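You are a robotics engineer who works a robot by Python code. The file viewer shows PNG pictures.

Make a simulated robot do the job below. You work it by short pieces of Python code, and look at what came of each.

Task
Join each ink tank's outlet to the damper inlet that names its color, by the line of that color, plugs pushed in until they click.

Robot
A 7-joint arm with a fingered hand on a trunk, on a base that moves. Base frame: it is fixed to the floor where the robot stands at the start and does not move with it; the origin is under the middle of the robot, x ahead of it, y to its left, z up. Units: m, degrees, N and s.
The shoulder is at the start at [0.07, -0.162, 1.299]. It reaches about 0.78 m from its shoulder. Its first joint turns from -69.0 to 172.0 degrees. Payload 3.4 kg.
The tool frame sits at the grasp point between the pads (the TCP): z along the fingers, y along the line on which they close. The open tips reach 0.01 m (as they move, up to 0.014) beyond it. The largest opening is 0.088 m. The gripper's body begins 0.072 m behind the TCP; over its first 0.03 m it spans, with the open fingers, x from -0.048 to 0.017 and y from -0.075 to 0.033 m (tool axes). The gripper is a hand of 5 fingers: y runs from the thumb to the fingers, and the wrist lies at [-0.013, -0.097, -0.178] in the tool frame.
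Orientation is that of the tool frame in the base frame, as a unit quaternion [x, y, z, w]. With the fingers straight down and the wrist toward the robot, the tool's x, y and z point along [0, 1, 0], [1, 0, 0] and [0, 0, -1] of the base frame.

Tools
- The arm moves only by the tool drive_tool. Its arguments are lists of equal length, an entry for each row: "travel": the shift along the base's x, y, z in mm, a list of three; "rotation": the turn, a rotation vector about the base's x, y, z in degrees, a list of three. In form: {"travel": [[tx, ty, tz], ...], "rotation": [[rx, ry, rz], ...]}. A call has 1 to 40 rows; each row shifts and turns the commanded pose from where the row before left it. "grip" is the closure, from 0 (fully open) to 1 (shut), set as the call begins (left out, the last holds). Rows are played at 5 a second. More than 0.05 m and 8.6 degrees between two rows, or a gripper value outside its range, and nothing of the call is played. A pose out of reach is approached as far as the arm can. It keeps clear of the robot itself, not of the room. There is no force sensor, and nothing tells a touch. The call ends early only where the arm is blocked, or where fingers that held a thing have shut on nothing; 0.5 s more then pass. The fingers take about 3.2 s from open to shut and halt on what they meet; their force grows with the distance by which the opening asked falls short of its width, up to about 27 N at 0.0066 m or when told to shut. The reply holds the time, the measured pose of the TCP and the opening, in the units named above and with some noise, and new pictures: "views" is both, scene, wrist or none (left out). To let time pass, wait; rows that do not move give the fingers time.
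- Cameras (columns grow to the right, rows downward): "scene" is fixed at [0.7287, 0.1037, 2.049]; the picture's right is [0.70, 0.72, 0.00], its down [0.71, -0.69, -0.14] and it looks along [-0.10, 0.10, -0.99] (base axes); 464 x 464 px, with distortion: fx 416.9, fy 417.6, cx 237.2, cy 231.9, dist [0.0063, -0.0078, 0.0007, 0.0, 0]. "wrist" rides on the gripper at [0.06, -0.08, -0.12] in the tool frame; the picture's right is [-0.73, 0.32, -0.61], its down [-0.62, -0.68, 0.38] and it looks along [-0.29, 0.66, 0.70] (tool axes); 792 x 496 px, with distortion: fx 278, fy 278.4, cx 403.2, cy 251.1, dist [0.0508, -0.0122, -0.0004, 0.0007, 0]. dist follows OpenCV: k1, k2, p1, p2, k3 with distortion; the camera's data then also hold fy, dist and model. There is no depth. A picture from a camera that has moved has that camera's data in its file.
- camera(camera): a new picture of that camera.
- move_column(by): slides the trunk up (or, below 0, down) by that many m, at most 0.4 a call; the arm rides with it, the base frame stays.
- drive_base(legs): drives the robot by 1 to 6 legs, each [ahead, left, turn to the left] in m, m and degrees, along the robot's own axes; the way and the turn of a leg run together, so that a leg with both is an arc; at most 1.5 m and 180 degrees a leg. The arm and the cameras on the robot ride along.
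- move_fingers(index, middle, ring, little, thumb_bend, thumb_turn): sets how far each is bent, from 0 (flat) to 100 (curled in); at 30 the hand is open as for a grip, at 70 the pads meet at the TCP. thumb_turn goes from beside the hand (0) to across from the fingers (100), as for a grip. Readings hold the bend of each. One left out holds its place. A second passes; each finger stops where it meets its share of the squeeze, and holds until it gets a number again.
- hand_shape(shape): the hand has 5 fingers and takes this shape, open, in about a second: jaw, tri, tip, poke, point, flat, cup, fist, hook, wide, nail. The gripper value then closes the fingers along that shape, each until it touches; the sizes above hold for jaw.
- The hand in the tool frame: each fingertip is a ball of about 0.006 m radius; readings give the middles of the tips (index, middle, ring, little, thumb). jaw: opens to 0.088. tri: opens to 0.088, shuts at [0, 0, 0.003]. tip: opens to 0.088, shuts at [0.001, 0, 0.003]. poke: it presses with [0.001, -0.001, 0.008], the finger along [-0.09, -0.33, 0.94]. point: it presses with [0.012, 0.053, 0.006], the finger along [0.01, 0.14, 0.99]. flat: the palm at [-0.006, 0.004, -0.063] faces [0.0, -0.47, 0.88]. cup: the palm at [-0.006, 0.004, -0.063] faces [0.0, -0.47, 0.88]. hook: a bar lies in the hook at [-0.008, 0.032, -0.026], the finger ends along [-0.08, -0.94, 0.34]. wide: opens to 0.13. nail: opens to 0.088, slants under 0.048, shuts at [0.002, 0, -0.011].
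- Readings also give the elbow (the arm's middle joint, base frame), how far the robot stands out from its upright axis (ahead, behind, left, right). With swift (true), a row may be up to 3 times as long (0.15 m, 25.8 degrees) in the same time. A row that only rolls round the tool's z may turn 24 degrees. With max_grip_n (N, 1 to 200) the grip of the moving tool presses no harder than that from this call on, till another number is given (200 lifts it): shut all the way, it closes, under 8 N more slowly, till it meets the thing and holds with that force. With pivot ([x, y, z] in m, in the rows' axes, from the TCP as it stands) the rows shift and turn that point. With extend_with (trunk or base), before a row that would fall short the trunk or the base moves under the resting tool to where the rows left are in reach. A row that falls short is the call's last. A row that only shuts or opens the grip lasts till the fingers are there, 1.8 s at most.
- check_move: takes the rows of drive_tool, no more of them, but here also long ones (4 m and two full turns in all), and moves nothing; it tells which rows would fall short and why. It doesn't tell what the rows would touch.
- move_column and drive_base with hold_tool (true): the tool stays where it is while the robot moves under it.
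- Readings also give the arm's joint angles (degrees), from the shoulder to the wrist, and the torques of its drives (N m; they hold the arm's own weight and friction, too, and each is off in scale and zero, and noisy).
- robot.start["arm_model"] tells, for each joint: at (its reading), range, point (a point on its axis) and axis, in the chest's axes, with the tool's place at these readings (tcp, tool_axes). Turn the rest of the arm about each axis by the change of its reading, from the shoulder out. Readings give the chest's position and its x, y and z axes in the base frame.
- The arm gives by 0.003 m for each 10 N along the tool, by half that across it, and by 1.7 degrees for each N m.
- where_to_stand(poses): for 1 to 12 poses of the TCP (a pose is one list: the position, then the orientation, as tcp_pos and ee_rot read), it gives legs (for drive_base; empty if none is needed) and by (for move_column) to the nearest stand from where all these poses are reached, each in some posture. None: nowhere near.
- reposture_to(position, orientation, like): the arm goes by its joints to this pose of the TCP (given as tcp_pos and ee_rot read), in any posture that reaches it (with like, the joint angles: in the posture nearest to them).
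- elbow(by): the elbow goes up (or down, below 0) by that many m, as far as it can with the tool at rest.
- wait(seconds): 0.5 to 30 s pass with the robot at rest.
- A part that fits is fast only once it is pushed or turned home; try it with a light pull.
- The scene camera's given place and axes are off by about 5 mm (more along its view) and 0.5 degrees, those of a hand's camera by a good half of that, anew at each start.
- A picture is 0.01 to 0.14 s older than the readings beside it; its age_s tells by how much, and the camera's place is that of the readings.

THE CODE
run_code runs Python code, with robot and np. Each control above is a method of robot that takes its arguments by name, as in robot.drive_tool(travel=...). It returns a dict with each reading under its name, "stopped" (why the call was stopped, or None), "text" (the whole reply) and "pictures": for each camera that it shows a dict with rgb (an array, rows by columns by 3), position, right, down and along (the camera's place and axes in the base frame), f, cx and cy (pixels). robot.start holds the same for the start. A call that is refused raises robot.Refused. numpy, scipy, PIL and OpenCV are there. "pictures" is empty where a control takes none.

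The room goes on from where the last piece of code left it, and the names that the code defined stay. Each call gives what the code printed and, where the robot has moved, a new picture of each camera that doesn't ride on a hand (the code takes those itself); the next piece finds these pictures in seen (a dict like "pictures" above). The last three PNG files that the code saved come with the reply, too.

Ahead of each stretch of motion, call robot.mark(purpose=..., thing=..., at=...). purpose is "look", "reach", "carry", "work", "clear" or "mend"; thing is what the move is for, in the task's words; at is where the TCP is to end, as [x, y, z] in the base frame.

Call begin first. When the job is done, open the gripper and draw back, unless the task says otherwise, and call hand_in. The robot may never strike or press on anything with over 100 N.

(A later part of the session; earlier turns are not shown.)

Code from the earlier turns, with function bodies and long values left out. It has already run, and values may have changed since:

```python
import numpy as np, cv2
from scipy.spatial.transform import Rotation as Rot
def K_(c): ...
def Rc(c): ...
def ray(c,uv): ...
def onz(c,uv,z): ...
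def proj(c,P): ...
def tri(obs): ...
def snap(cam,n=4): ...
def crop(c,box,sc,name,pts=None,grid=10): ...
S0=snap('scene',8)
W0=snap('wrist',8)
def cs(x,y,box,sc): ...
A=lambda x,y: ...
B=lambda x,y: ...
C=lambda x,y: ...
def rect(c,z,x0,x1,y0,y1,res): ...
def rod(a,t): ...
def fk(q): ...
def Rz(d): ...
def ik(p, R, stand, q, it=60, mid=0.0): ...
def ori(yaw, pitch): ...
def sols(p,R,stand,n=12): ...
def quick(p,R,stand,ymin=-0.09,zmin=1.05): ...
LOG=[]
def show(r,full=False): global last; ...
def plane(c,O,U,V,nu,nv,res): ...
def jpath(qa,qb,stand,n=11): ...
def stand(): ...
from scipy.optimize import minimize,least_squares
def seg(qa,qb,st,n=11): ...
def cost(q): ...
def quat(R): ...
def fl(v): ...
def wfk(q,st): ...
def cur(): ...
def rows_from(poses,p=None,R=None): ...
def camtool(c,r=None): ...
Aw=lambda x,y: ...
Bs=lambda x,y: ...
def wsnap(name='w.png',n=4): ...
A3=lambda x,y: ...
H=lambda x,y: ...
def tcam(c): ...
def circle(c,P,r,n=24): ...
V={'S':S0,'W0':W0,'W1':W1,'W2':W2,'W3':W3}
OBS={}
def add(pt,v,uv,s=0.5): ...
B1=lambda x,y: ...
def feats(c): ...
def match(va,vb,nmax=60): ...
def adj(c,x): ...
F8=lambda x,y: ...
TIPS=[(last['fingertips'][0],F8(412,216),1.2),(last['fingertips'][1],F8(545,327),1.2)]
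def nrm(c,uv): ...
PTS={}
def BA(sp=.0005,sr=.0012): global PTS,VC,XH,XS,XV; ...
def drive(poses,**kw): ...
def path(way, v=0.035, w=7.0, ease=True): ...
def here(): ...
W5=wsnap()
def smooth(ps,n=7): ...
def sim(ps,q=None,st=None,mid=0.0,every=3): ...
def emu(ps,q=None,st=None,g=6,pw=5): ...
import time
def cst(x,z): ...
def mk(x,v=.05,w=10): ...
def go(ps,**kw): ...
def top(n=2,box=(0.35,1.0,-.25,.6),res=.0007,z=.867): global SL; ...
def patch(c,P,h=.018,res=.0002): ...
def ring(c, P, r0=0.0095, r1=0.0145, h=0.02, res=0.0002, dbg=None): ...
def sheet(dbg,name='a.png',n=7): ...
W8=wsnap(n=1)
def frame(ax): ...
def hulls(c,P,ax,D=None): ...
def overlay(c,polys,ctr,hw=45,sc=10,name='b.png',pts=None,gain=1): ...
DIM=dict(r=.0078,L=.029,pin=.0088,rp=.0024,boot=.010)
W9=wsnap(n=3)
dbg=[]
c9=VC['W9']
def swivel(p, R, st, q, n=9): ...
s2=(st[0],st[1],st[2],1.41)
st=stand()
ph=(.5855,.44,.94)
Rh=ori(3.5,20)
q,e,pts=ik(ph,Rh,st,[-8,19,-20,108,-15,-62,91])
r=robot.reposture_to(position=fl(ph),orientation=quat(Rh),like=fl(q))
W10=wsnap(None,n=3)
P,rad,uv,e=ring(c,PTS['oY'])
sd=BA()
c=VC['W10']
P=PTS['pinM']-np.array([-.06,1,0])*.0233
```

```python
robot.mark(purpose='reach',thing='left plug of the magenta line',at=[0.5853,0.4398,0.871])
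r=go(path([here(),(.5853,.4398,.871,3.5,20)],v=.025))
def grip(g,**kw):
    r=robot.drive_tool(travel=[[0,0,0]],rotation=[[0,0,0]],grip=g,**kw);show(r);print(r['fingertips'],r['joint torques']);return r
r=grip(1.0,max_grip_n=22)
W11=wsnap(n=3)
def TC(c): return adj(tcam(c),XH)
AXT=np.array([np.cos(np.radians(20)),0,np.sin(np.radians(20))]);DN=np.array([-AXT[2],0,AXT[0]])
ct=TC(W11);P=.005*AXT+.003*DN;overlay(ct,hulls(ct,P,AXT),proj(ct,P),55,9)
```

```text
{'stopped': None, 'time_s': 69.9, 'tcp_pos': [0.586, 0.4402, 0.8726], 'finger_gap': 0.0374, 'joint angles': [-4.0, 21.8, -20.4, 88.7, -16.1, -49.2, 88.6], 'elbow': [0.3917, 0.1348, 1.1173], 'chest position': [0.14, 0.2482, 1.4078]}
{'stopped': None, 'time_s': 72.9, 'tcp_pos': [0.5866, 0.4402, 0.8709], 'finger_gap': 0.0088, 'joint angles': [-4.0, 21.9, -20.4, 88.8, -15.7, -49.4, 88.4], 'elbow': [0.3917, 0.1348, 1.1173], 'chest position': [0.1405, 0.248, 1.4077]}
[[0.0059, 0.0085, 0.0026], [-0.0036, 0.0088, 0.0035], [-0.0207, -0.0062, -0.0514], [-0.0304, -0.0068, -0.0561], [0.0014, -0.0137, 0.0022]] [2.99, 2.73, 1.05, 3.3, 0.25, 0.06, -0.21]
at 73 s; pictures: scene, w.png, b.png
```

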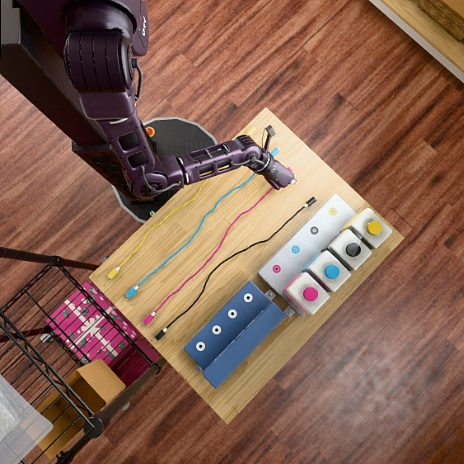

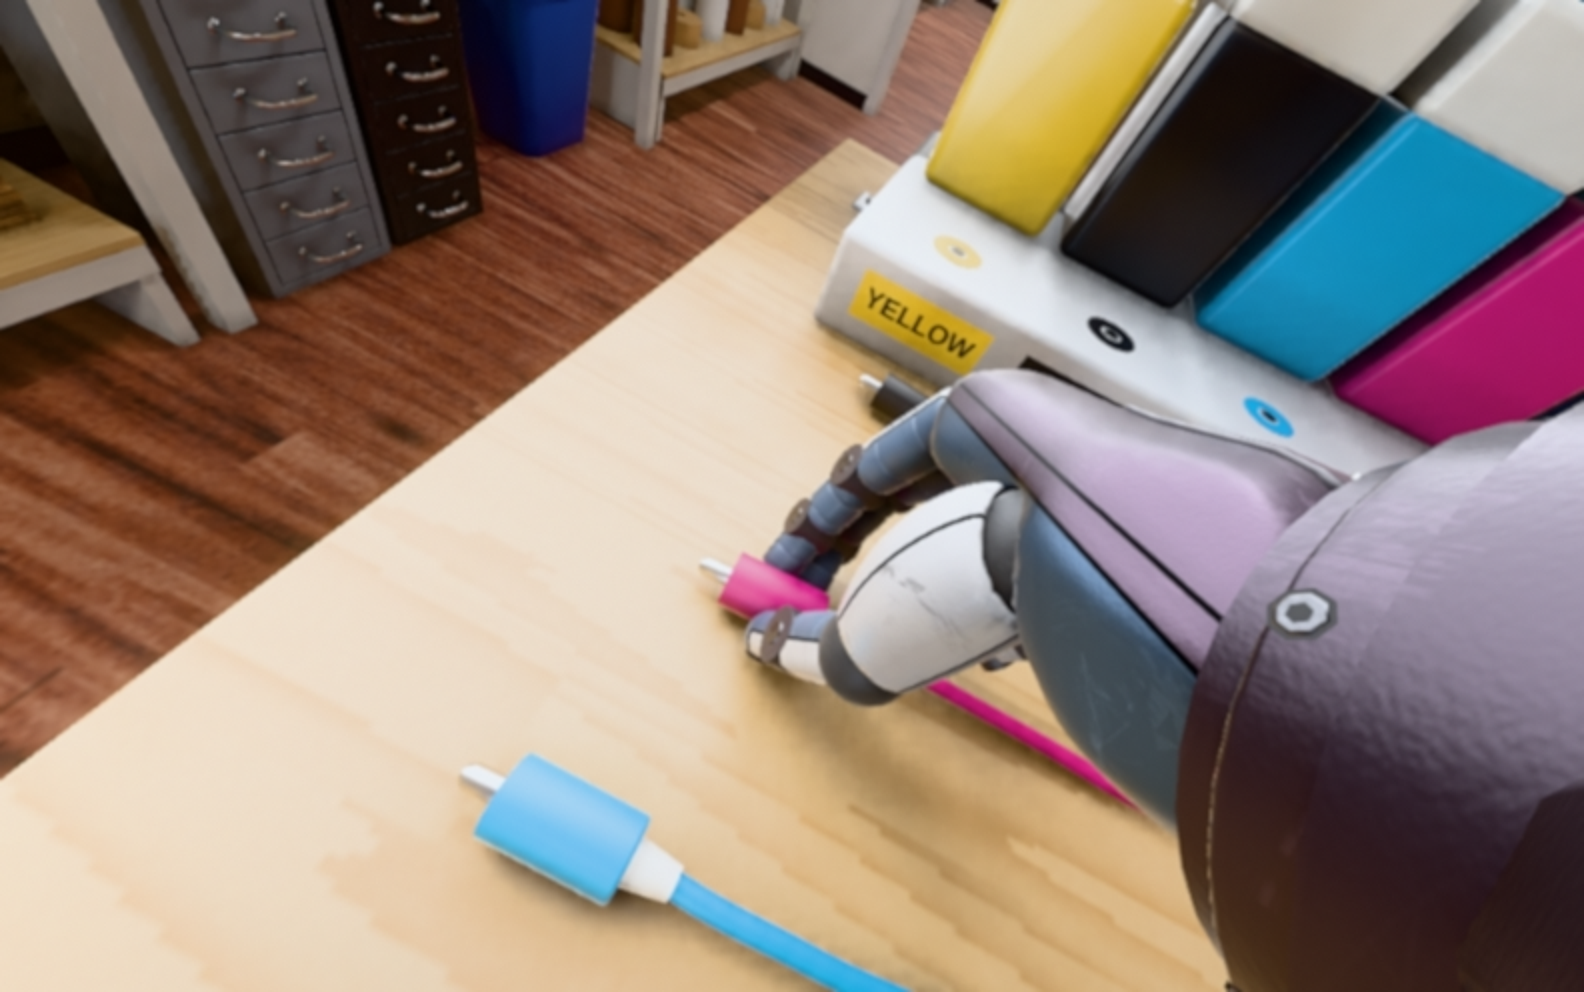

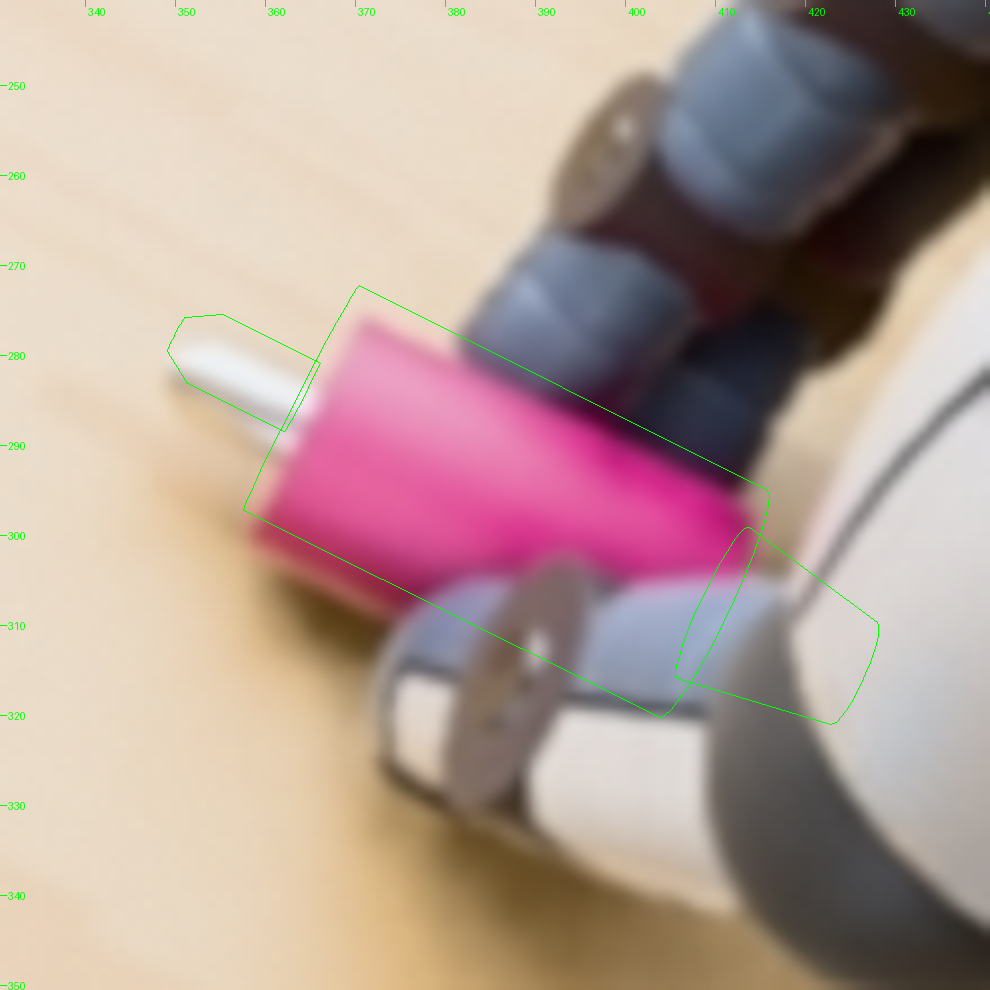

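```python
from scipy.ndimage import map_coordinates
def silh(c,P,ax,held=True):
    ax=ax/np.linalg.norm(ax);d=c['position']-P;dp=d-(d@ax)*ax;D=np.linalg.norm(dp);t=dp/D;n=np.cross(ax,t)
    if n@c['down']>0:n=-n
    h=DIM['L']/2;X=[];N=[];G=[]
    def side(s,sg,r,g): X.append(P+s*ax+r*(sg*n*np.sqrt(1-(r/D)**2)+t*r/D));N.append(sg*n);G.append(g)
    for s in np.linspace(-.011,.0125,14): side(s,1,DIM['r'],0)
    for s in (np.linspace(.008,.0128,6) if held else np.linspace(-.011,.0125,14)): side(s,-1,DIM['r'],0)
    for s in np.linspace(h+.002,h+.0065,5): side(s,1,DIM['rp'],1);side(s,-1,DIM['rp'],1)
    sg=-1 if (d@ax)>h else 1
    for u in (-.85,-.7,-.55,.55,.7,.85): X.append(P+h*ax+DIM['r']*(u*n+sg*np.sqrt(1-u*u)*t));N.append(ax);G.append(2)
    X=np.array(X);N=np.array(N);U=proj(c,X);M=proj(c,X+1e-4*N)-U
    return U,M/np.linalg.norm(M,axis=1)[:,None],np.array(G)
def fitplug(c,P0,ax0,dn,held=True,sd_d=.0003,sd_a=.02,rngs=(5,3,2),name='b.png',gain=1):
    im=cv2.GaussianBlur(c['rgb'].astype(float),(0,0),.6);ax0=np.array(ax0,float)/np.linalg.norm(ax0);P0=np.array(P0,float);dn=np.array(dn,float);sv=np.cross(dn,ax0)
    def un(x): a=ax0+x[3]*dn+x[4]*sv;return P0+x[:3]/1000,a/np.linalg.norm(a)
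    x=np.zeros(7)
    for rg in rngs:
        U,M,G=silh(c,*un(x),held);ts=np.arange(-rg,rg+.01,.2);S_=U[:,None]+ts[None,:,None]*M[:,None]
        pr=np.stack([map_coordinates(im[...,k],[S_[...,1],S_[...,0]],order=3) for k in range(3)],-1)
        g=np.linalg.norm(np.gradient(pr,axis=1),axis=2);E=U+ts[g.argmax(1)][:,None]*M
        def f(x):
            U2,M2,_=silh(c,*un(x),held);e=((E-U2)*M2).sum(1)-np.where(G==1,x[6],x[5])
            e=e/np.where(G==1,1.,.4);e=np.sign(e)*np.sqrt(4*np.log1p(e*e/4))
            return np.r_[e,x[:3]@dn/1000/sd_d,x[3]/sd_a,x[4]/.3,x[5]/.5,x[6]/1]
        s=least_squares(f,x);x=s.x
    P,ax=un(x)
    if name: overlay(c,hulls(c,P,ax),proj(c,P),45,10,name,pts=E,gain=gain)
    print('plug',P,'axis',ax,'tip',P+ax*(DIM['L']/2+DIM['pin']),'bias',x[5:].round(2),'cost',round(s.cost,1));return P,ax
V['W11']=W11;dbg=[]
def addrings(v,ks):
    dbg=[];c=adj(V[v],XH)
    for k in ks:
        P,rad,uv,e=ring(c,PTS[k],dbg=dbg);print(v,k,P,P-PTS[k],round(rad,4),round(e,5));add(k,v,uv,.25)
    sheet(dbg,n=len(dbg))
addrings('W11',['oY','oK','oC']);add('pC','W11',H(562,830),.7);add('pinM','W11',(349.5,281),.7)
print(match('W10','W11',50));sd=BA()
for k in 'oY oK oC oM d1 d2 d3 d4 pM pinM pC'.split(): print(k,PTS[k],sd[k])
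Pw,aw=fitplug(VC['W11'],(.585,.4448,.8672),(-.06,1,0),(0,0,-1))
def totool(cw,ct,P,ax):
    M=Rc(ct).T@Rc(cw);return ct['position']+M@(P-cw['position']),M@ax
PH,AH=totool(VC['W11'],TC(W11),Pw,aw);print(PH,AH,PH@AXT,PH@DN)
```

```text
W11 oY [0.7592 0.4478 0.9046] [0.0006 0.0007 0.    ] 0.0116 0.00015
W11 oK [0.7613 0.3725 0.9045] [0.0008 0.     0.    ] 0.0109 0.00017
W11 oC [0.7623 0.2971 0.9046] [ 0.0006 -0.0004  0.    ] 0.0113 0.00016
50
rms 0.6346737762136735 XH [ 0.0006  0.0024 -0.0027  0.003   0.0017 -0.0044] [0.0005 0.0005 0.0013 0.001  0.0009 0.0011] XS [ 0.0011  0.0001  0.001   0.0021 -0.0016  0.0036]
oY [0.7588 0.4473 0.9046] [0.0013 0.0006 0.0013]
oK [0.7601 0.3724 0.9049] [0.0012 0.0006 0.0012]
oC [0.7611 0.2974 0.9051] [0.0012 0.0006 0.0012]
oM [0.7634 0.223  0.9038] [0.0013 0.0007 0.0014]
d1 [0.7658 0.1126 0.9048] [0.0011 0.0007 0.0012]
d2 [0.7668 0.0527 0.905 ] [0.0011 0.0006 0.0012]
d3 [ 0.768  -0.0073  0.9052] [0.0011 0.0006 0.0012]
d4 [ 0.7692 -0.0672  0.9051] [0.0012 0.0006 0.0012]
pM [0.586  0.4468 0.8673] [0.0012 0.0012 0.0018]
pinM [0.5839 0.4683 0.8679] [0.0011 0.0007 0.0015]
pC [0.5166 0.4604 0.8699] [0.001  0.0006 0.002 ]
plug [0.5856 0.4442 0.8672] axis [-0.0707  0.9975  0.0001] tip [0.5839 0.4674 0.8672] bias [0.5  0.02] cost 12.5
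[ 0.0021 -0.0016  0.0046] [ 0.9393 -0.0104  0.343 ] 0.0035439531694008894 0.0035569393985237945
at 73 s; pictures: a.png, b.png
```

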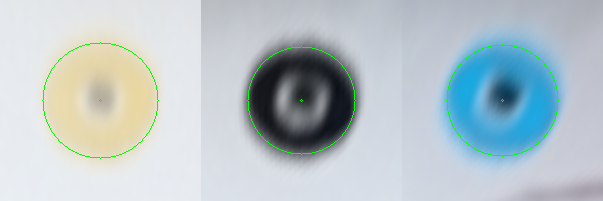

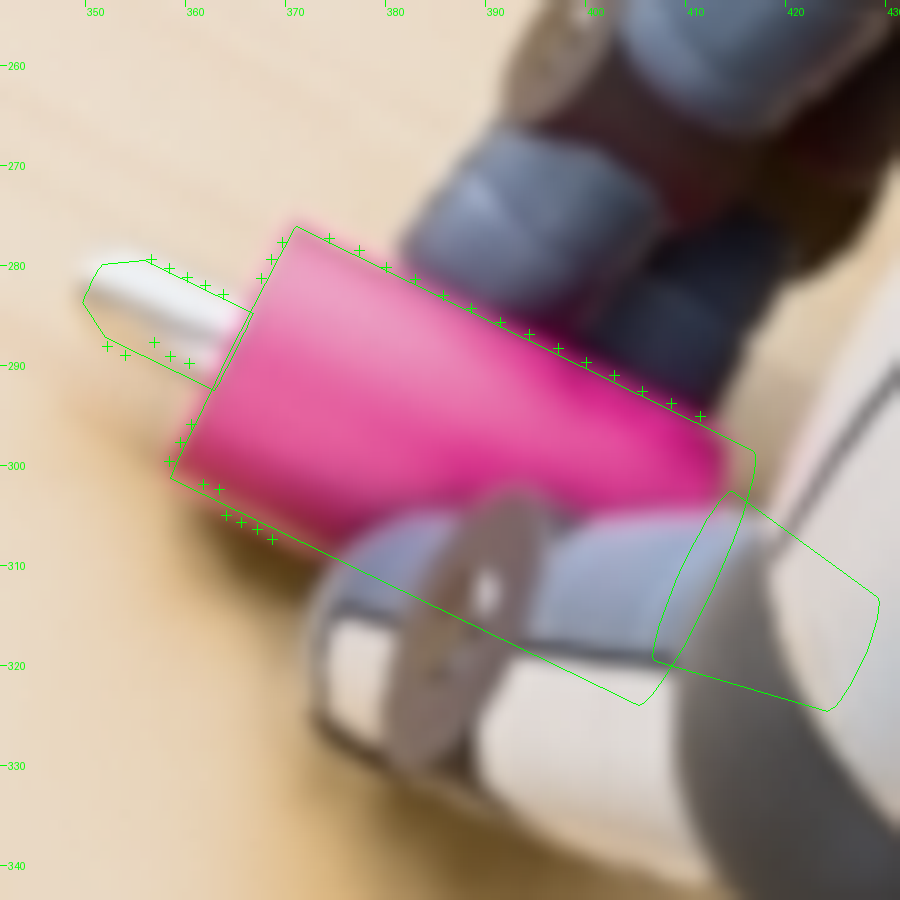

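```python
DIM=dict(r=.008,L=.028,pin=.009,rp=.0024,boot=.010);PH=PH+.0005*AH
TL=DIM['L']/2+DIM['pin']
SOCK={k:np.r_[PTS[k][:2],.905] for k in 'oY oK oC oM d1 d2 d3 d4'.split()}
def insR(yaw,ah):
    R=ori(yaw,-70);v=R@ah;w=np.cross(v,[0,0,-1.]);return Rot.from_rotvec(w/max(np.linalg.norm(w),1e-9)*np.arcsin(np.linalg.norm(w))).as_matrix()@R
def inspose(k,h,yaw):
    R=insR(yaw,AH);return SOCK[k]+[0,0,h]-R@(PH+TL*AH),R
p,R=inspose('oM',.025,55);print(p)
robot.mark(purpose='carry',thing='magenta line plug to the magenta tank outlet',at=fl(inspose('oM',0,55)[0]))
ps=path([here(),(.598,.42,.945,5,-3),(.69,.30,.995,30,-50),(*p,55,-70)],v=.03,w=7);ps[-1]=(p,R);print(len(ps))
r=go(ps);print(r['fingertips'])
time.sleep(.6);W12=wsnap(n=3);top()
P2,A2=fitplug(TC(W12),PH,AH,DN,rngs=(7,4,2))
```

```text
[0.7614 0.2264 0.9571]
18
{'stopped': 'stopped in row 6: the held thing left the tool; the commanded pose is now the measured one', 'time_s': 74.5, 'tcp_pos': [0.6035, 0.4098, 0.9543], 'finger_gap': 0.0, 'joint angles': [0.8, 1.1, 1.0, 102.8, -29.1, -80.7, 38.6], 'elbow': [0.3332, 0.2208, 1.1013], 'chest position': [0.1415, 0.2484, 1.4071]}
[[0.0068, 0.0034, 0.0029], [-0.0077, 0.0006, 0.0021], [-0.0203, -0.0066, -0.0486], [-0.0297, -0.0067, -0.0537], [0.0006, -0.0034, 0.002]]
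plug [-0.0001  0.0013  0.0038] axis [ 0.9344 -0.1037  0.3408] tip [ 0.0213 -0.0011  0.0116] bias [-0.79 -0.71] cost 72.0
at 75 s; pictures: scene, w.png, a.png, b.png
```

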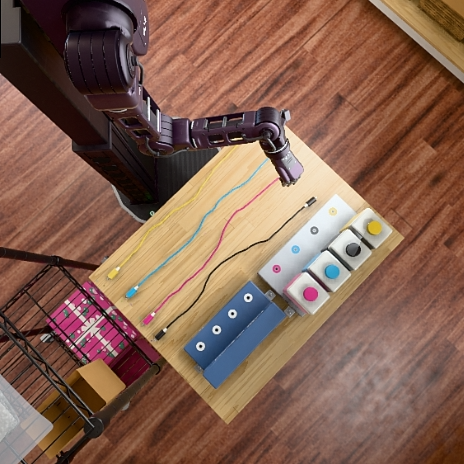

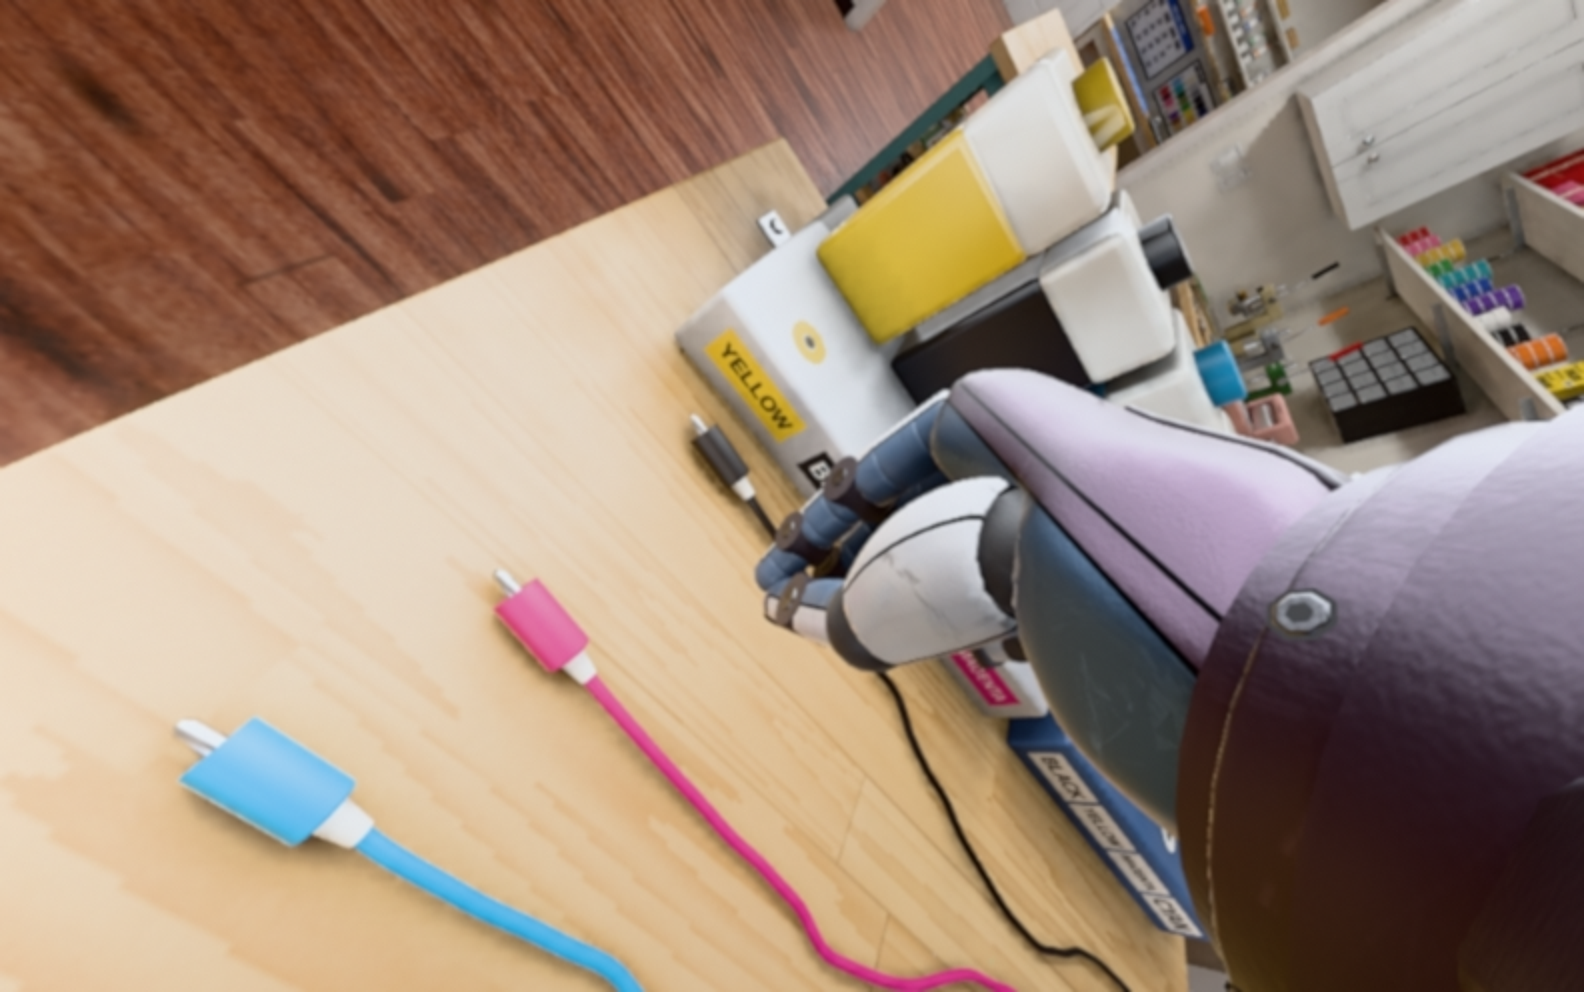

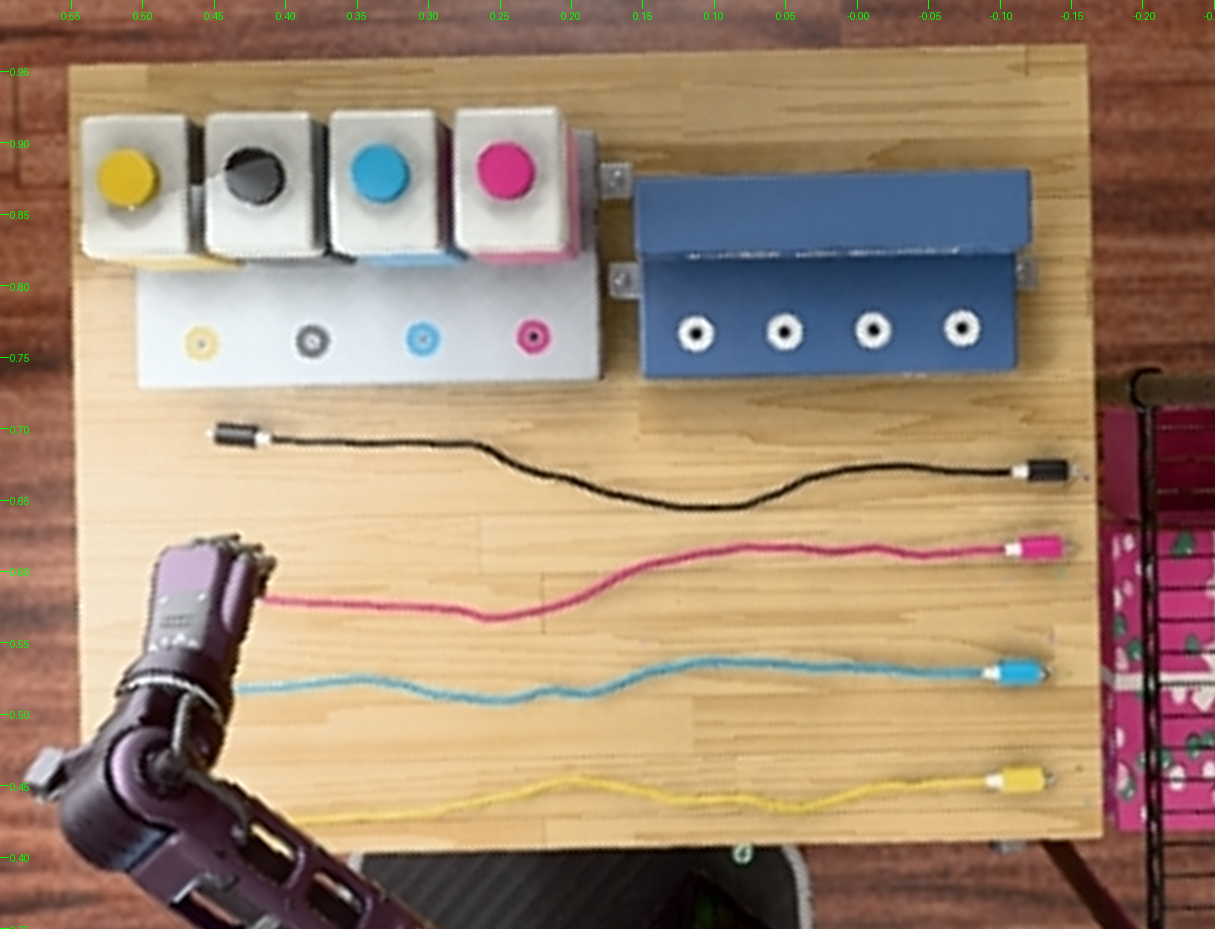

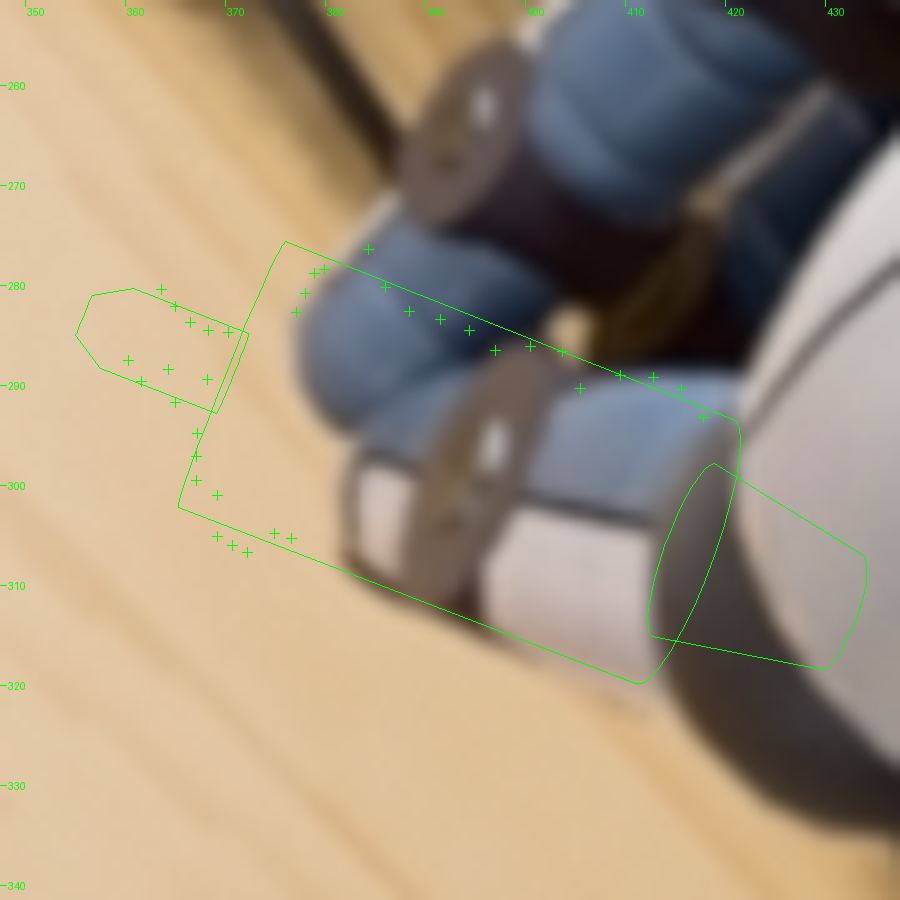

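```python
def regr(r):
    q=np.array(r['joint angles']);p,R,pts,axs=fk(q);g=np.array([0,0,-9.81]);M=np.zeros((7,16))
    for j in range(7):
        for k in range(3): M[j,k]=axs[j]@np.cross(R[:,k],g)
        if j<4: M[j,3]=axs[j]@np.cross(axs[4],g);M[j,4]=axs[j]@np.cross(np.cross(axs[3],axs[4]),g)
        if j<3: M[j,5]=axs[j]@np.cross(axs[2],g);M[j,6]=axs[j]@np.cross(np.cross(axs[2],axs[3]),g);M[j,7]=axs[j]@np.cross(axs[3],g)
        if j<5: M[j,8]=axs[j]@np.cross(axs[5],g)
        M[j,9+j]=1
    return M,np.cross(axs,p-pts)
SG=np.array([.5,.5,.25,.25,.07,.07,.05])
L_=[r for r in LOG if r['tcp_pos'][2]>.876]
Mx=np.vstack([regr(r)[0]/SG[:,None] for r in L_]);y=np.concatenate([np.array(r['joint torques'])/SG for r in L_]);TH=np.linalg.lstsq(Mx,y,rcond=None)[0]
def force(r):
    M,J=regr(r);e=np.array(r['joint torques'])-M@TH
    return e,Rz(49.9)@np.linalg.lstsq(-J/SG[:,None],e/SG,rcond=None)[0]
for r in LOG:
    e,F=force(r);print(r['time_s'],r['tcp_pos'][2],r['finger_gap'],e.round(2),F.round(1),r['bend'],[r['fingertips'][i] for i in (0,1,4)])
Sx=adj(S0,XS);r5=W5['r'];c5=adj(W5,XH);Q_=lambda x,y: cs(x,y,(120,150),4)
M=Rc(TC(W5)).T@Rc(c5)
for nm,uv,xt in [('pin',Q_(850,1182),-.023),('front',Q_(840,1172),-.014),('rear',Q_(818,1130),.014),('mid tip',Q_(895,1177),-.007),('thumb',Q_(783,1152),0),('DIP',Q_(940,1150),-.012),('PIP',Q_(990,1062),-.012)]:
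    o,d=ray(Sx,uv);o=TC(W5)['position']+M@(o-c5['position']);d=M@d;print(nm,o+d*(xt-o[0])/d[0])
```

```text
2.5 1.2784 0.0875 [ 0.01  0.02  0.03 -0.09  0.02  0.03 -0.02] [-0.   0.3 -0.3] [30.0, 30.0, 30.0, 30.0, 30.0, 97.0] [[0.0059, 0.0485, 0.0014], [-0.0092, 0.0496, 0.0026], [-0.0002, -0.0499, 0.0016]]
3.9 1.2783 0.0875 [-0.34 -0.07  0.13 -0.01  0.03 -0.01 -0.01] [ 0.1  0.2 -0.1] [30.0, 30.0, 30.0, 30.0, 30.0, 97.0] [[0.0059, 0.0485, 0.0014], [-0.0092, 0.0496, 0.0026], [-0.0002, -0.0499, 0.0016]]
11.9 1.0205 0.0876 [ 0.13 -0.3   0.05 -0.23  0.02 -0.04 -0.02] [-0.1 -0.1  0.5] [30.0, 30.0, 30.0, 30.0, 30.0, 97.0] [[0.0059, 0.0485, 0.0014], [-0.0092, 0.0496, 0.0026], [-0.0002, -0.0499, 0.0016]]
12.8 1.0204 0.0864 [ 0.04  0.02  0.06 -0.17  0.01 -0.02 -0.02] [0.  0.  0.2] [31.0, 30.0, 93.0, 93.0, 30.0, 97.0] [[0.0072, 0.0491, 0.0014], [-0.0068, 0.0501, 0.003], [-0.0002, -0.0499, 0.0016]]
14.3 1.0095 0.0436 [-0.55  0.11 -0.15  0.26 -0.02 -0.09  0.05] [ 0.8  0.  -0.5] [50.0, 50.0, 95.0, 96.0, 50.0, 100.0] [[0.0067, 0.0285, 0.0019], [-0.0072, 0.028, 0.0027], [0.0002, -0.0279, 0.0019]]
15.9 0.9218 0.044 [ 0.47 -0.43  0.04 -0.21  0.07  0.05 -0.04] [-0.7 -0.4  0.7] [50.0, 50.0, 95.0, 96.0, 50.0, 100.0] [[0.0067, 0.0285, 0.0019], [-0.0072, 0.028, 0.0027], [0.0002, -0.0279, 0.0019]]
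17.1 0.8788 0.044 [ 0.27 -0.55  0.12 -0.26  0.04  0.07 -0.05] [-0.9 -0.2  1. ] [50.0, 50.0, 95.0, 96.0, 50.0, 100.0] [[0.0067, 0.0285, 0.0019], [-0.0072, 0.028, 0.0027], [0.0002, -0.0279, 0.0019]]
17.9 0.8724 0.044 [ 0.05 -0.56  0.   -0.01  0.1  -0.05  0.03] [-0.1 -0.7  0.3] [50.0, 50.0, 95.0, 96.0, 50.0, 100.0] [[0.0067, 0.0285, 0.0019], [-0.0072, 0.028, 0.0027], [0.0002, -0.0279, 0.0019]]
20.3 0.8724 0.0109 [ 0.35  0.12 -0.19 -0.33  0.02 -0.12 -0.02] [ 0.7 -0.1  0.1] [66.0, 66.0, 98.0, 99.0, 63.0, 100.0] [[0.0084, 0.0099, 0.0043], [-0.0066, 0.0115, 0.0031], [0.0009, -0.012, 0.0021]]
22.9 1.02 0.0103 [ 0.24  0.75 -0.09  0.32 -0.02 -0.06  0.06] [ 1.2  0.2 -1.5] [66.0, 66.0, 100.0, 100.0, 64.0, 100.0] [[0.0068, 0.0098, 0.0032], [-0.0066, 0.0115, 0.0031], [0.0013, -0.0131, 0.0011]]
28.1 1.6004 0.0103 [ 0.23  0.45 -0.19  0.13 -0.09 -0.03  0.06] [-0.   0.3 -0.1] [66.0, 66.0, 100.0, 100.0, 64.0, 100.0] [[0.0068, 0.0098, 0.0032], [-0.0066, 0.0115, 0.0031], [0.0013, -0.0131, 0.0011]]
35.5 1.6021 0.0109 [ 0.07 -0.52  0.02  0.17 -0.04 -0.04  0.05] [ 1.1 -0.1 -0.1] [68.0, 67.0, 100.0, 100.0, 63.0, 100.0] [[0.0074, 0.0091, 0.0034], [-0.0086, 0.0091, 0.0026], [0.0003, -0.014, 0.0022]]
37.5 1.6004 0.0108 [ 0.43 -0.59 -0.05  0.11 -0.06 -0.07  0.04] [ 1.4 -0.  -0. ] [68.0, 67.0, 100.0, 100.0, 63.0, 100.0] [[0.0074, 0.0091, 0.0034], [-0.0086, 0.0091, 0.0026], [0.0003, -0.014, 0.0022]]
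42.7 1.4997 0.0107 [-0.6   0.81 -0.13 -0.04 -0.04  0.06 -0.07] [-0.6 -0.7 -0.2] [68.0, 67.0, 100.0, 100.0, 64.0, 100.0] [[0.0074, 0.0091, 0.0034], [-0.0072, 0.0111, 0.0033], [-0.0005, -0.0128, 0.0023]]
53.9 0.9105 0.0092 [-0.06 -0.32 -0.08  0.12 -0.02  0.03  0.02] [-0.5 -0.2  0.6] [66.0, 66.0, 100.0, 100.0, 64.0, 100.0] [[0.0065, 0.0104, 0.0043], [-0.0072, 0.0111, 0.0033], [0.0006, -0.0136, 0.0022]]
55.5 0.9858 0.0092 [-0.33 -0.26  0.25 -0.27  0.02  0.05 -0.01] [-0.1  0.2 -0.5] [66.0, 66.0, 100.0, 100.0, 64.0, 100.0] [[0.0065, 0.0104, 0.0043], [-0.0072, 0.0111, 0.0033], [0.0006, -0.0136, 0.0022]]
57.4 0.8725 0.0109 [-0.41 -0.15  0.18  0.04 -0.02 -0.02  0.02] [ 0.7  0.1 -1.2] [67.0, 67.0, 100.0, 100.0, 63.0, 100.0] [[0.0057, 0.0103, 0.0033], [-0.0072, 0.0111, 0.0033], [0.0006, -0.0136, 0.0022]]
59.0 0.8728 0.0372 [-0.07  0.41 -0.04 -0.01  0.02 -0.02 -0.01] [ 0.2 -0.  -0.1] [53.0, 53.0, 96.0, 97.0, 53.0, 100.0] [[0.0077, 0.0233, 0.0031], [-0.0064, 0.0246, 0.0026], [-0.0003, -0.0255, 0.0019]]
62.4 0.9744 0.0372 [ 0.21  0.61 -0.02  0.07  0.09  0.04 -0.06] [ 0.6  0.2 -0.2] [53.0, 53.0, 95.0, 96.0, 53.0, 100.0] [[0.0077, 0.0233, 0.0031], [-0.0064, 0.0246, 0.0026], [-0.0003, -0.0255, 0.0019]]
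64.1 1.0639 0.0372 [-0.57  0.64  0.08  0.44  0.1  -0.07 -0.06] [ 2.   1.8 -2.7] [53.0, 53.0, 95.0, 96.0, 53.0, 100.0] [[0.0077, 0.0233, 0.0031], [-0.0064, 0.0246, 0.0026], [-0.0003, -0.0255, 0.0019]]
68.4 0.9407 0.0372 [ 0.42 -0.02 -0.11 -0.23 -0.05  0.06  0.02] [-0.9 -1.   1.1] [53.0, 53.0, 95.0, 96.0, 53.0, 100.0] [[0.0077, 0.0233, 0.0031], [-0.0064, 0.0246, 0.0026], [-0.0003, -0.0255, 0.0019]]
69.9 0.8726 0.0374 [-2.27  0.36 -0.89 -2.04  0.55 -0.68 -0.07] [1.2 1.2 5.4] [53.0, 54.0, 95.0, 96.0, 53.0, 100.0] [[0.0077, 0.0233, 0.0031], [-0.0065, 0.0245, 0.0014], [-0.0003, -0.0255, 0.0019]]
72.9 0.8709 0.0088 [-1.98 -0.4  -1.2  -1.38  0.62 -0.33 -0.13] [2.  0.  4.5] [68.0, 67.0, 99.0, 100.0, 64.0, 100.0] [[0.0059, 0.0085, 0.0026], [-0.0036, 0.0088, 0.0035], [0.0014, -0.0137, 0.0022]]
74.5 0.9543 0.0 [-0.05 -0.35  0.04 -0.13 -0.06  0.03  0.05] [-0.5 -0.   0.4] [70.0, 72.0, 97.0, 98.0, 71.0, 100.0] [[0.0068, 0.0034, 0.0029], [-0.0077, 0.0006, 0.0021], [0.0006, -0.0034, 0.002]]
pin [-0.023  -0.0016 -0.0028]
front [-0.014  -0.0019 -0.0006]
rear [ 0.014  -0.0013  0.0026]
mid tip [-0.007   0.0134  0.0039]
thumb [ 0.     -0.0132  0.0016]
DIP [-0.012   0.023  -0.0054]
PIP [-0.012   0.0349 -0.0271]
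at 75 s; pictures: none, as the robot has not moved
```

```python
ZPRI={'seam':.8625,'seam2':.8625,'spot1':.8625,'spot2':.8625,'spot3':.8625,'spot4':.8625,'pinM':.8705,'bK2':.8705,'pM2':.8705,'pC':.8705}
def BA(sp=.0005,sr=.0012,zs=.001):
    global XH,XS,VC,PTS,XV
    vs=[v for v in V if v!='S'];ks=[k for k in OBS if len(OBS[k])>1];nv=len(vs);o=12+6*nv
    P=np.array([PTS[k] if k in PTS else tri([(V[v],u[0]) for v,u in OBS[k].items()])[0] for k in ks])
    D={v:[(i,nrm(V[v],OBS[k][v][0]),OBS[k][v][1]) for i,k in enumerate(ks) if v in OBS[k]] for v in V}
    D={v:tuple(np.array(z) for z in zip(*d)) for v,d in D.items() if d}
    zi=[ks.index(k) for k in ZPRI];zv=np.array(list(ZPRI.values()));si=[ks.index(k) for k in 'oY oK oC oM d1 d2 d3 d4'.split()]
    def cams(x): return {'S':adj(V['S'],x[6:12]),**{v:adj(V[v],x[:6]+x[12+6*i:18+6*i]) for i,v in enumerate(vs)}}
    sig=np.r_[[.003]*3,[.005]*3,.005,.005,.01,[.009]*3,([sp]*3+[sr]*3)*nv]
    def f(x):
        Pp=x[o:].reshape(-1,3);cc=cams(x);out=[x[:o]/sig]
        ct=adj(tcam(W0),x[:6]);out+=[(proj(ct,p)-u)/s for p,u,s in TIPS]
        for v,(i,n,s) in D.items():
            q=(Pp[i]-cc[v]['position'])@Rc(cc[v]).T;out.append(((q[:,:2]/q[:,2:]-n)*V[v]['f']/s[:,None]).ravel())
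        return np.concatenate(out)
    x=np.r_[np.zeros(o),P.ravel()];r0=o+2*len(TIPS);pi=np.concatenate([np.repeat(d[0],2) for d in D.values()])
    Lm=[];Lb=[]
    def lin(terms,b,s):
        a=np.zeros(len(x))
        for i,j,w in terms:a[o+3*i+j]=w/s
        Lm.append(a);Lb.append(b/s)
    for i,z in zip(zi,zv): lin([(i,2,1)],z,zs)
    for g in (si[:4],si[4:]):
        for a,b in zip(g,g[1:]): lin([(a,2,1),(b,2,-1)],0,.00005)
        for a,b,c in zip(g,g[1:],g[2:]):
            for j in (0,1): lin([(a,j,1),(b,j,-2),(c,j,1)],0,.00005)
    Lm=np.array(Lm);Lb=np.array(Lb)
    for it in range(8):
        e=f(x);J=np.zeros((len(e),len(x)))
        for j in range(o): y=x.copy();y[j]+=1e-6;J[:,j]=(f(y)-e)/1e-6
        for j in range(3): y=x.copy();y[o+j::3]+=1e-6;J[np.arange(r0,len(e)),o+3*pi+j]=((f(y)-e)/1e-6)[r0:]
        w=np.ones(len(e))
        if it>1: w[r0:]=1/(1+(e[r0:]/2)**2)
        Hs=J.T@(J*w[:,None])+Lm.T@Lm+1e-1*np.eye(len(x));x=x-np.linalg.solve(Hs,J.T@(w*e)+Lm.T@(Lm@x-Lb))
    sd=np.sqrt(np.diag(np.linalg.inv(Hs)))
    XH,XS=x[:6],x[6:12];VC=cams(x);PTS=dict(zip(ks,x[o:].reshape(-1,3)));XV=dict(zip(vs,x[12:o].reshape(-1,6)))
    print('rms',np.sqrt(np.mean(e[r0:]**2)),'XH',XH,sd[:6],'XS',XS)
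    for k in SOCK: SOCK[k]=PTS[k].copy()
    print(SOCK);return dict(zip(ks,sd[o:].reshape(-1,3)))
V['W12']=W12;addrings('W12',['oY']);print(match('W10','W12',40));sd=BA()
ZP=.8705
c=VC['W12'];P=onz(c,H(541,624),ZP);ax=onz(c,H(500,573),ZP)-onz(c,H(580,668),ZP);print(P,ax)
Pw,aw=fitplug(c,P,ax,(0,0,-1),held=False)
```

```text
W12 oY [0.7593 0.4471 0.9046] [ 0.0006 -0.0002  0.    ] 0.0115 0.00018
40
rms 0.626332011258375 XH [ 0.0007  0.0024 -0.004   0.0027  0.0021 -0.0047] [0.0005 0.0005 0.0008 0.001  0.0009 0.001 ] XS [ 0.0008 -0.0002  0.0003  0.0014 -0.0013  0.0039]
{'oY': array([0.7574, 0.4474, 0.9061]), 'oK': array([0.7589, 0.3726, 0.9061]), 'oC': array([0.7603, 0.2978, 0.9061]), 'oM': array([0.7618, 0.2229, 0.9061]), 'd1': array([0.7646, 0.1128, 0.9063]), 'd2': array([0.7658, 0.0529, 0.9064]), 'd3': array([ 0.767 , -0.007 ,  0.9064]), 'd4': array([ 0.7682, -0.0669,  0.9064])}
[0.5821 0.441  0.8705] [0.0054 0.0409 0.    ]
plug [0.5821 0.4399 0.8705] axis [0.1159 0.9933 0.0012] tip [0.5848 0.4628 0.8705] bias [-0.11 -0.45] cost 10.3
at 75 s; pictures: a.png, b.png
```

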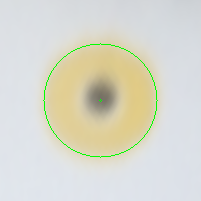

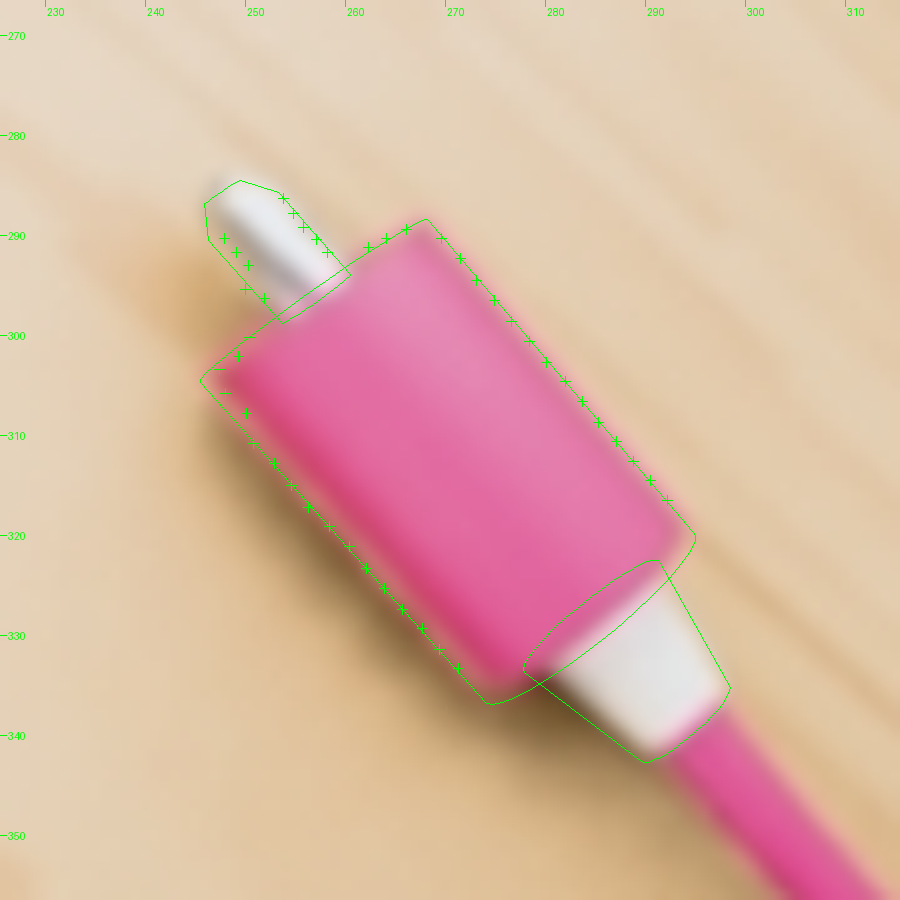

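```python
ZP=.8695;PIT=10
AXT=np.array([np.cos(np.radians(PIT)),0,np.sin(np.radians(PIT))]);DN=np.array([-AXT[2],0,AXT[0]])
def pickpose(P,ax,z=.8722,d=.003):
    yaw=np.degrees(np.arctan2(ax[1],ax[0]))-90
    if yaw<-90:yaw+=360
    p=np.array(P)-d*np.array(ax)+.001*ori(yaw,0)[:,1];return (p[0],p[1],z,yaw,PIT)
g=pickpose((.5826,.4396,ZP),aw);print(g)
robot.mark(purpose='mend',thing='left plug of the magenta line, slipped',at=fl(g[:3]))
r=go(path([here(),(g[0],g[1],.905,g[3],g[4]),g],v=.013,w=4),grip=.58);print(force(r)[1],r['fingertips'])
W13=wsnap(None,n=2);ct=TC(W13);P2,A2=fitplug(ct,.003*AXT+.0025*DN+[0,-.001,0],AXT,DN)
```

```text
(np.float64(0.5832455386183274), np.float64(0.43650431472798784), 0.8722, np.float64(-6.655955040392072), 10)
{'stopped': None, 'time_s': 77.2, 'tcp_pos': [0.5845, 0.438, 0.8728], 'finger_gap': 0.0351, 'joint angles': [-1.8, 9.2, -11.8, 87.7, -25.3, -64.4, 80.6], 'elbow': [0.3533, 0.1835, 1.0997], 'chest position': [0.1408, 0.2477, 1.4075]}
[-0.3309 -0.4283  0.8282] [[0.0085, 0.0239, 0.0029], [-0.007, 0.0244, 0.0031], [-0.0215, -0.0058, -0.0465], [-0.031, -0.0066, -0.0531], [0.0002, -0.0256, 0.003]]
plug [ 0.0022 -0.0011  0.0029] axis [ 0.9853 -0.0011  0.171 ] tip [ 0.0249 -0.0011  0.0069] bias [-0.1  -0.53] cost 14.2
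at 77 s; pictures: scene, b.png
```

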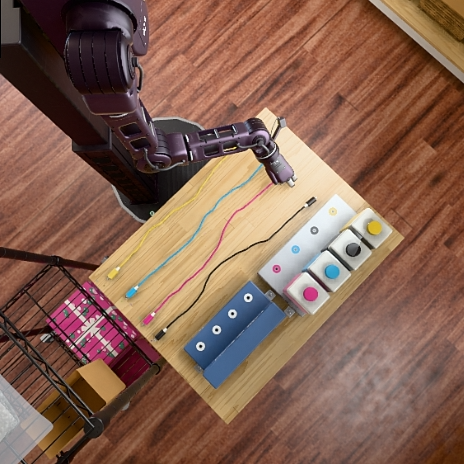

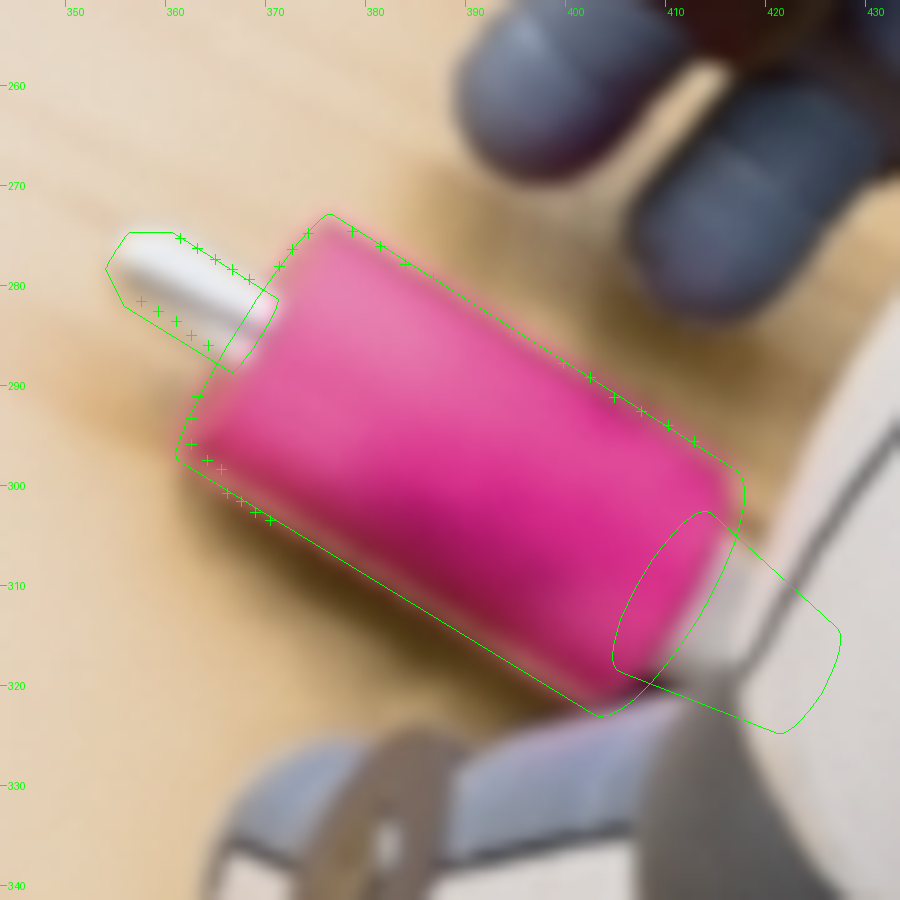

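```python
r=grip(1.0,max_grip_n=15);print(force(r)[1])
W14=wsnap(None,n=2);P3,A3_=fitplug(TC(W14),P2,A2,DN,name='c.png')
robot.mark(purpose='carry',thing='magenta line plug to the magenta tank outlet',at=[.761,.226,.923])
r=robot.drive_tool(travel=[[0,0,5],[0,-2,10],[1,-3,14]],rotation=[[0,0,0]]*3);show(r);print(r['fingertips'])
W15=wsnap(None,n=2);PH,AH=fitplug(TC(W15),P3,A3_,DN)
```

```text
{'stopped': None, 'time_s': 78.9, 'tcp_pos': [0.5843, 0.4383, 0.8729], 'finger_gap': 0.0084, 'joint angles': [-1.8, 9.2, -11.7, 87.7, -25.3, -64.4, 80.5], 'elbow': [0.3533, 0.1835, 1.0997], 'chest position': [0.1406, 0.2477, 1.4075]}
[[0.007, 0.0103, 0.0045], [-0.0074, 0.0106, 0.0036], [-0.0207, -0.0062, -0.0512], [-0.0296, -0.006, -0.056], [0.0003, -0.0121, 0.0031]] [5.14, 1.78, 1.5, 4.86, -0.36, 0.23, -0.1]
[-0.1496  0.3715  0.5942]
plug [ 0.0014 -0.0019  0.0028] axis [ 0.9853 -0.0282  0.1685] tip [ 0.024  -0.0026  0.0067] bias [ 0.17 -0.28] cost 17.0
{'stopped': None, 'time_s': 80.0, 'tcp_pos': [0.5829, 0.4332, 0.902], 'finger_gap': 0.0082, 'joint angles': [-2.5, 13.3, -14.5, 95.5, -21.6, -71.3, 80.8], 'elbow': [0.3661, 0.1673, 1.1037], 'chest position': [0.1406, 0.2477, 1.4077]}
[[0.007, 0.0103, 0.0045], [-0.0062, 0.0109, 0.0024], [-0.0209, -0.0053, -0.0545], [-0.032, -0.0048, -0.0586], [0.0003, -0.0121, 0.0031]]
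plug [ 0.0015 -0.0017  0.0028] axis [ 0.9845 -0.0674  0.162 ] tip [ 0.0241 -0.0033  0.0065] bias [-0.42  0.21] cost 10.6
at 80 s; pictures: scene, c.png, b.png
```

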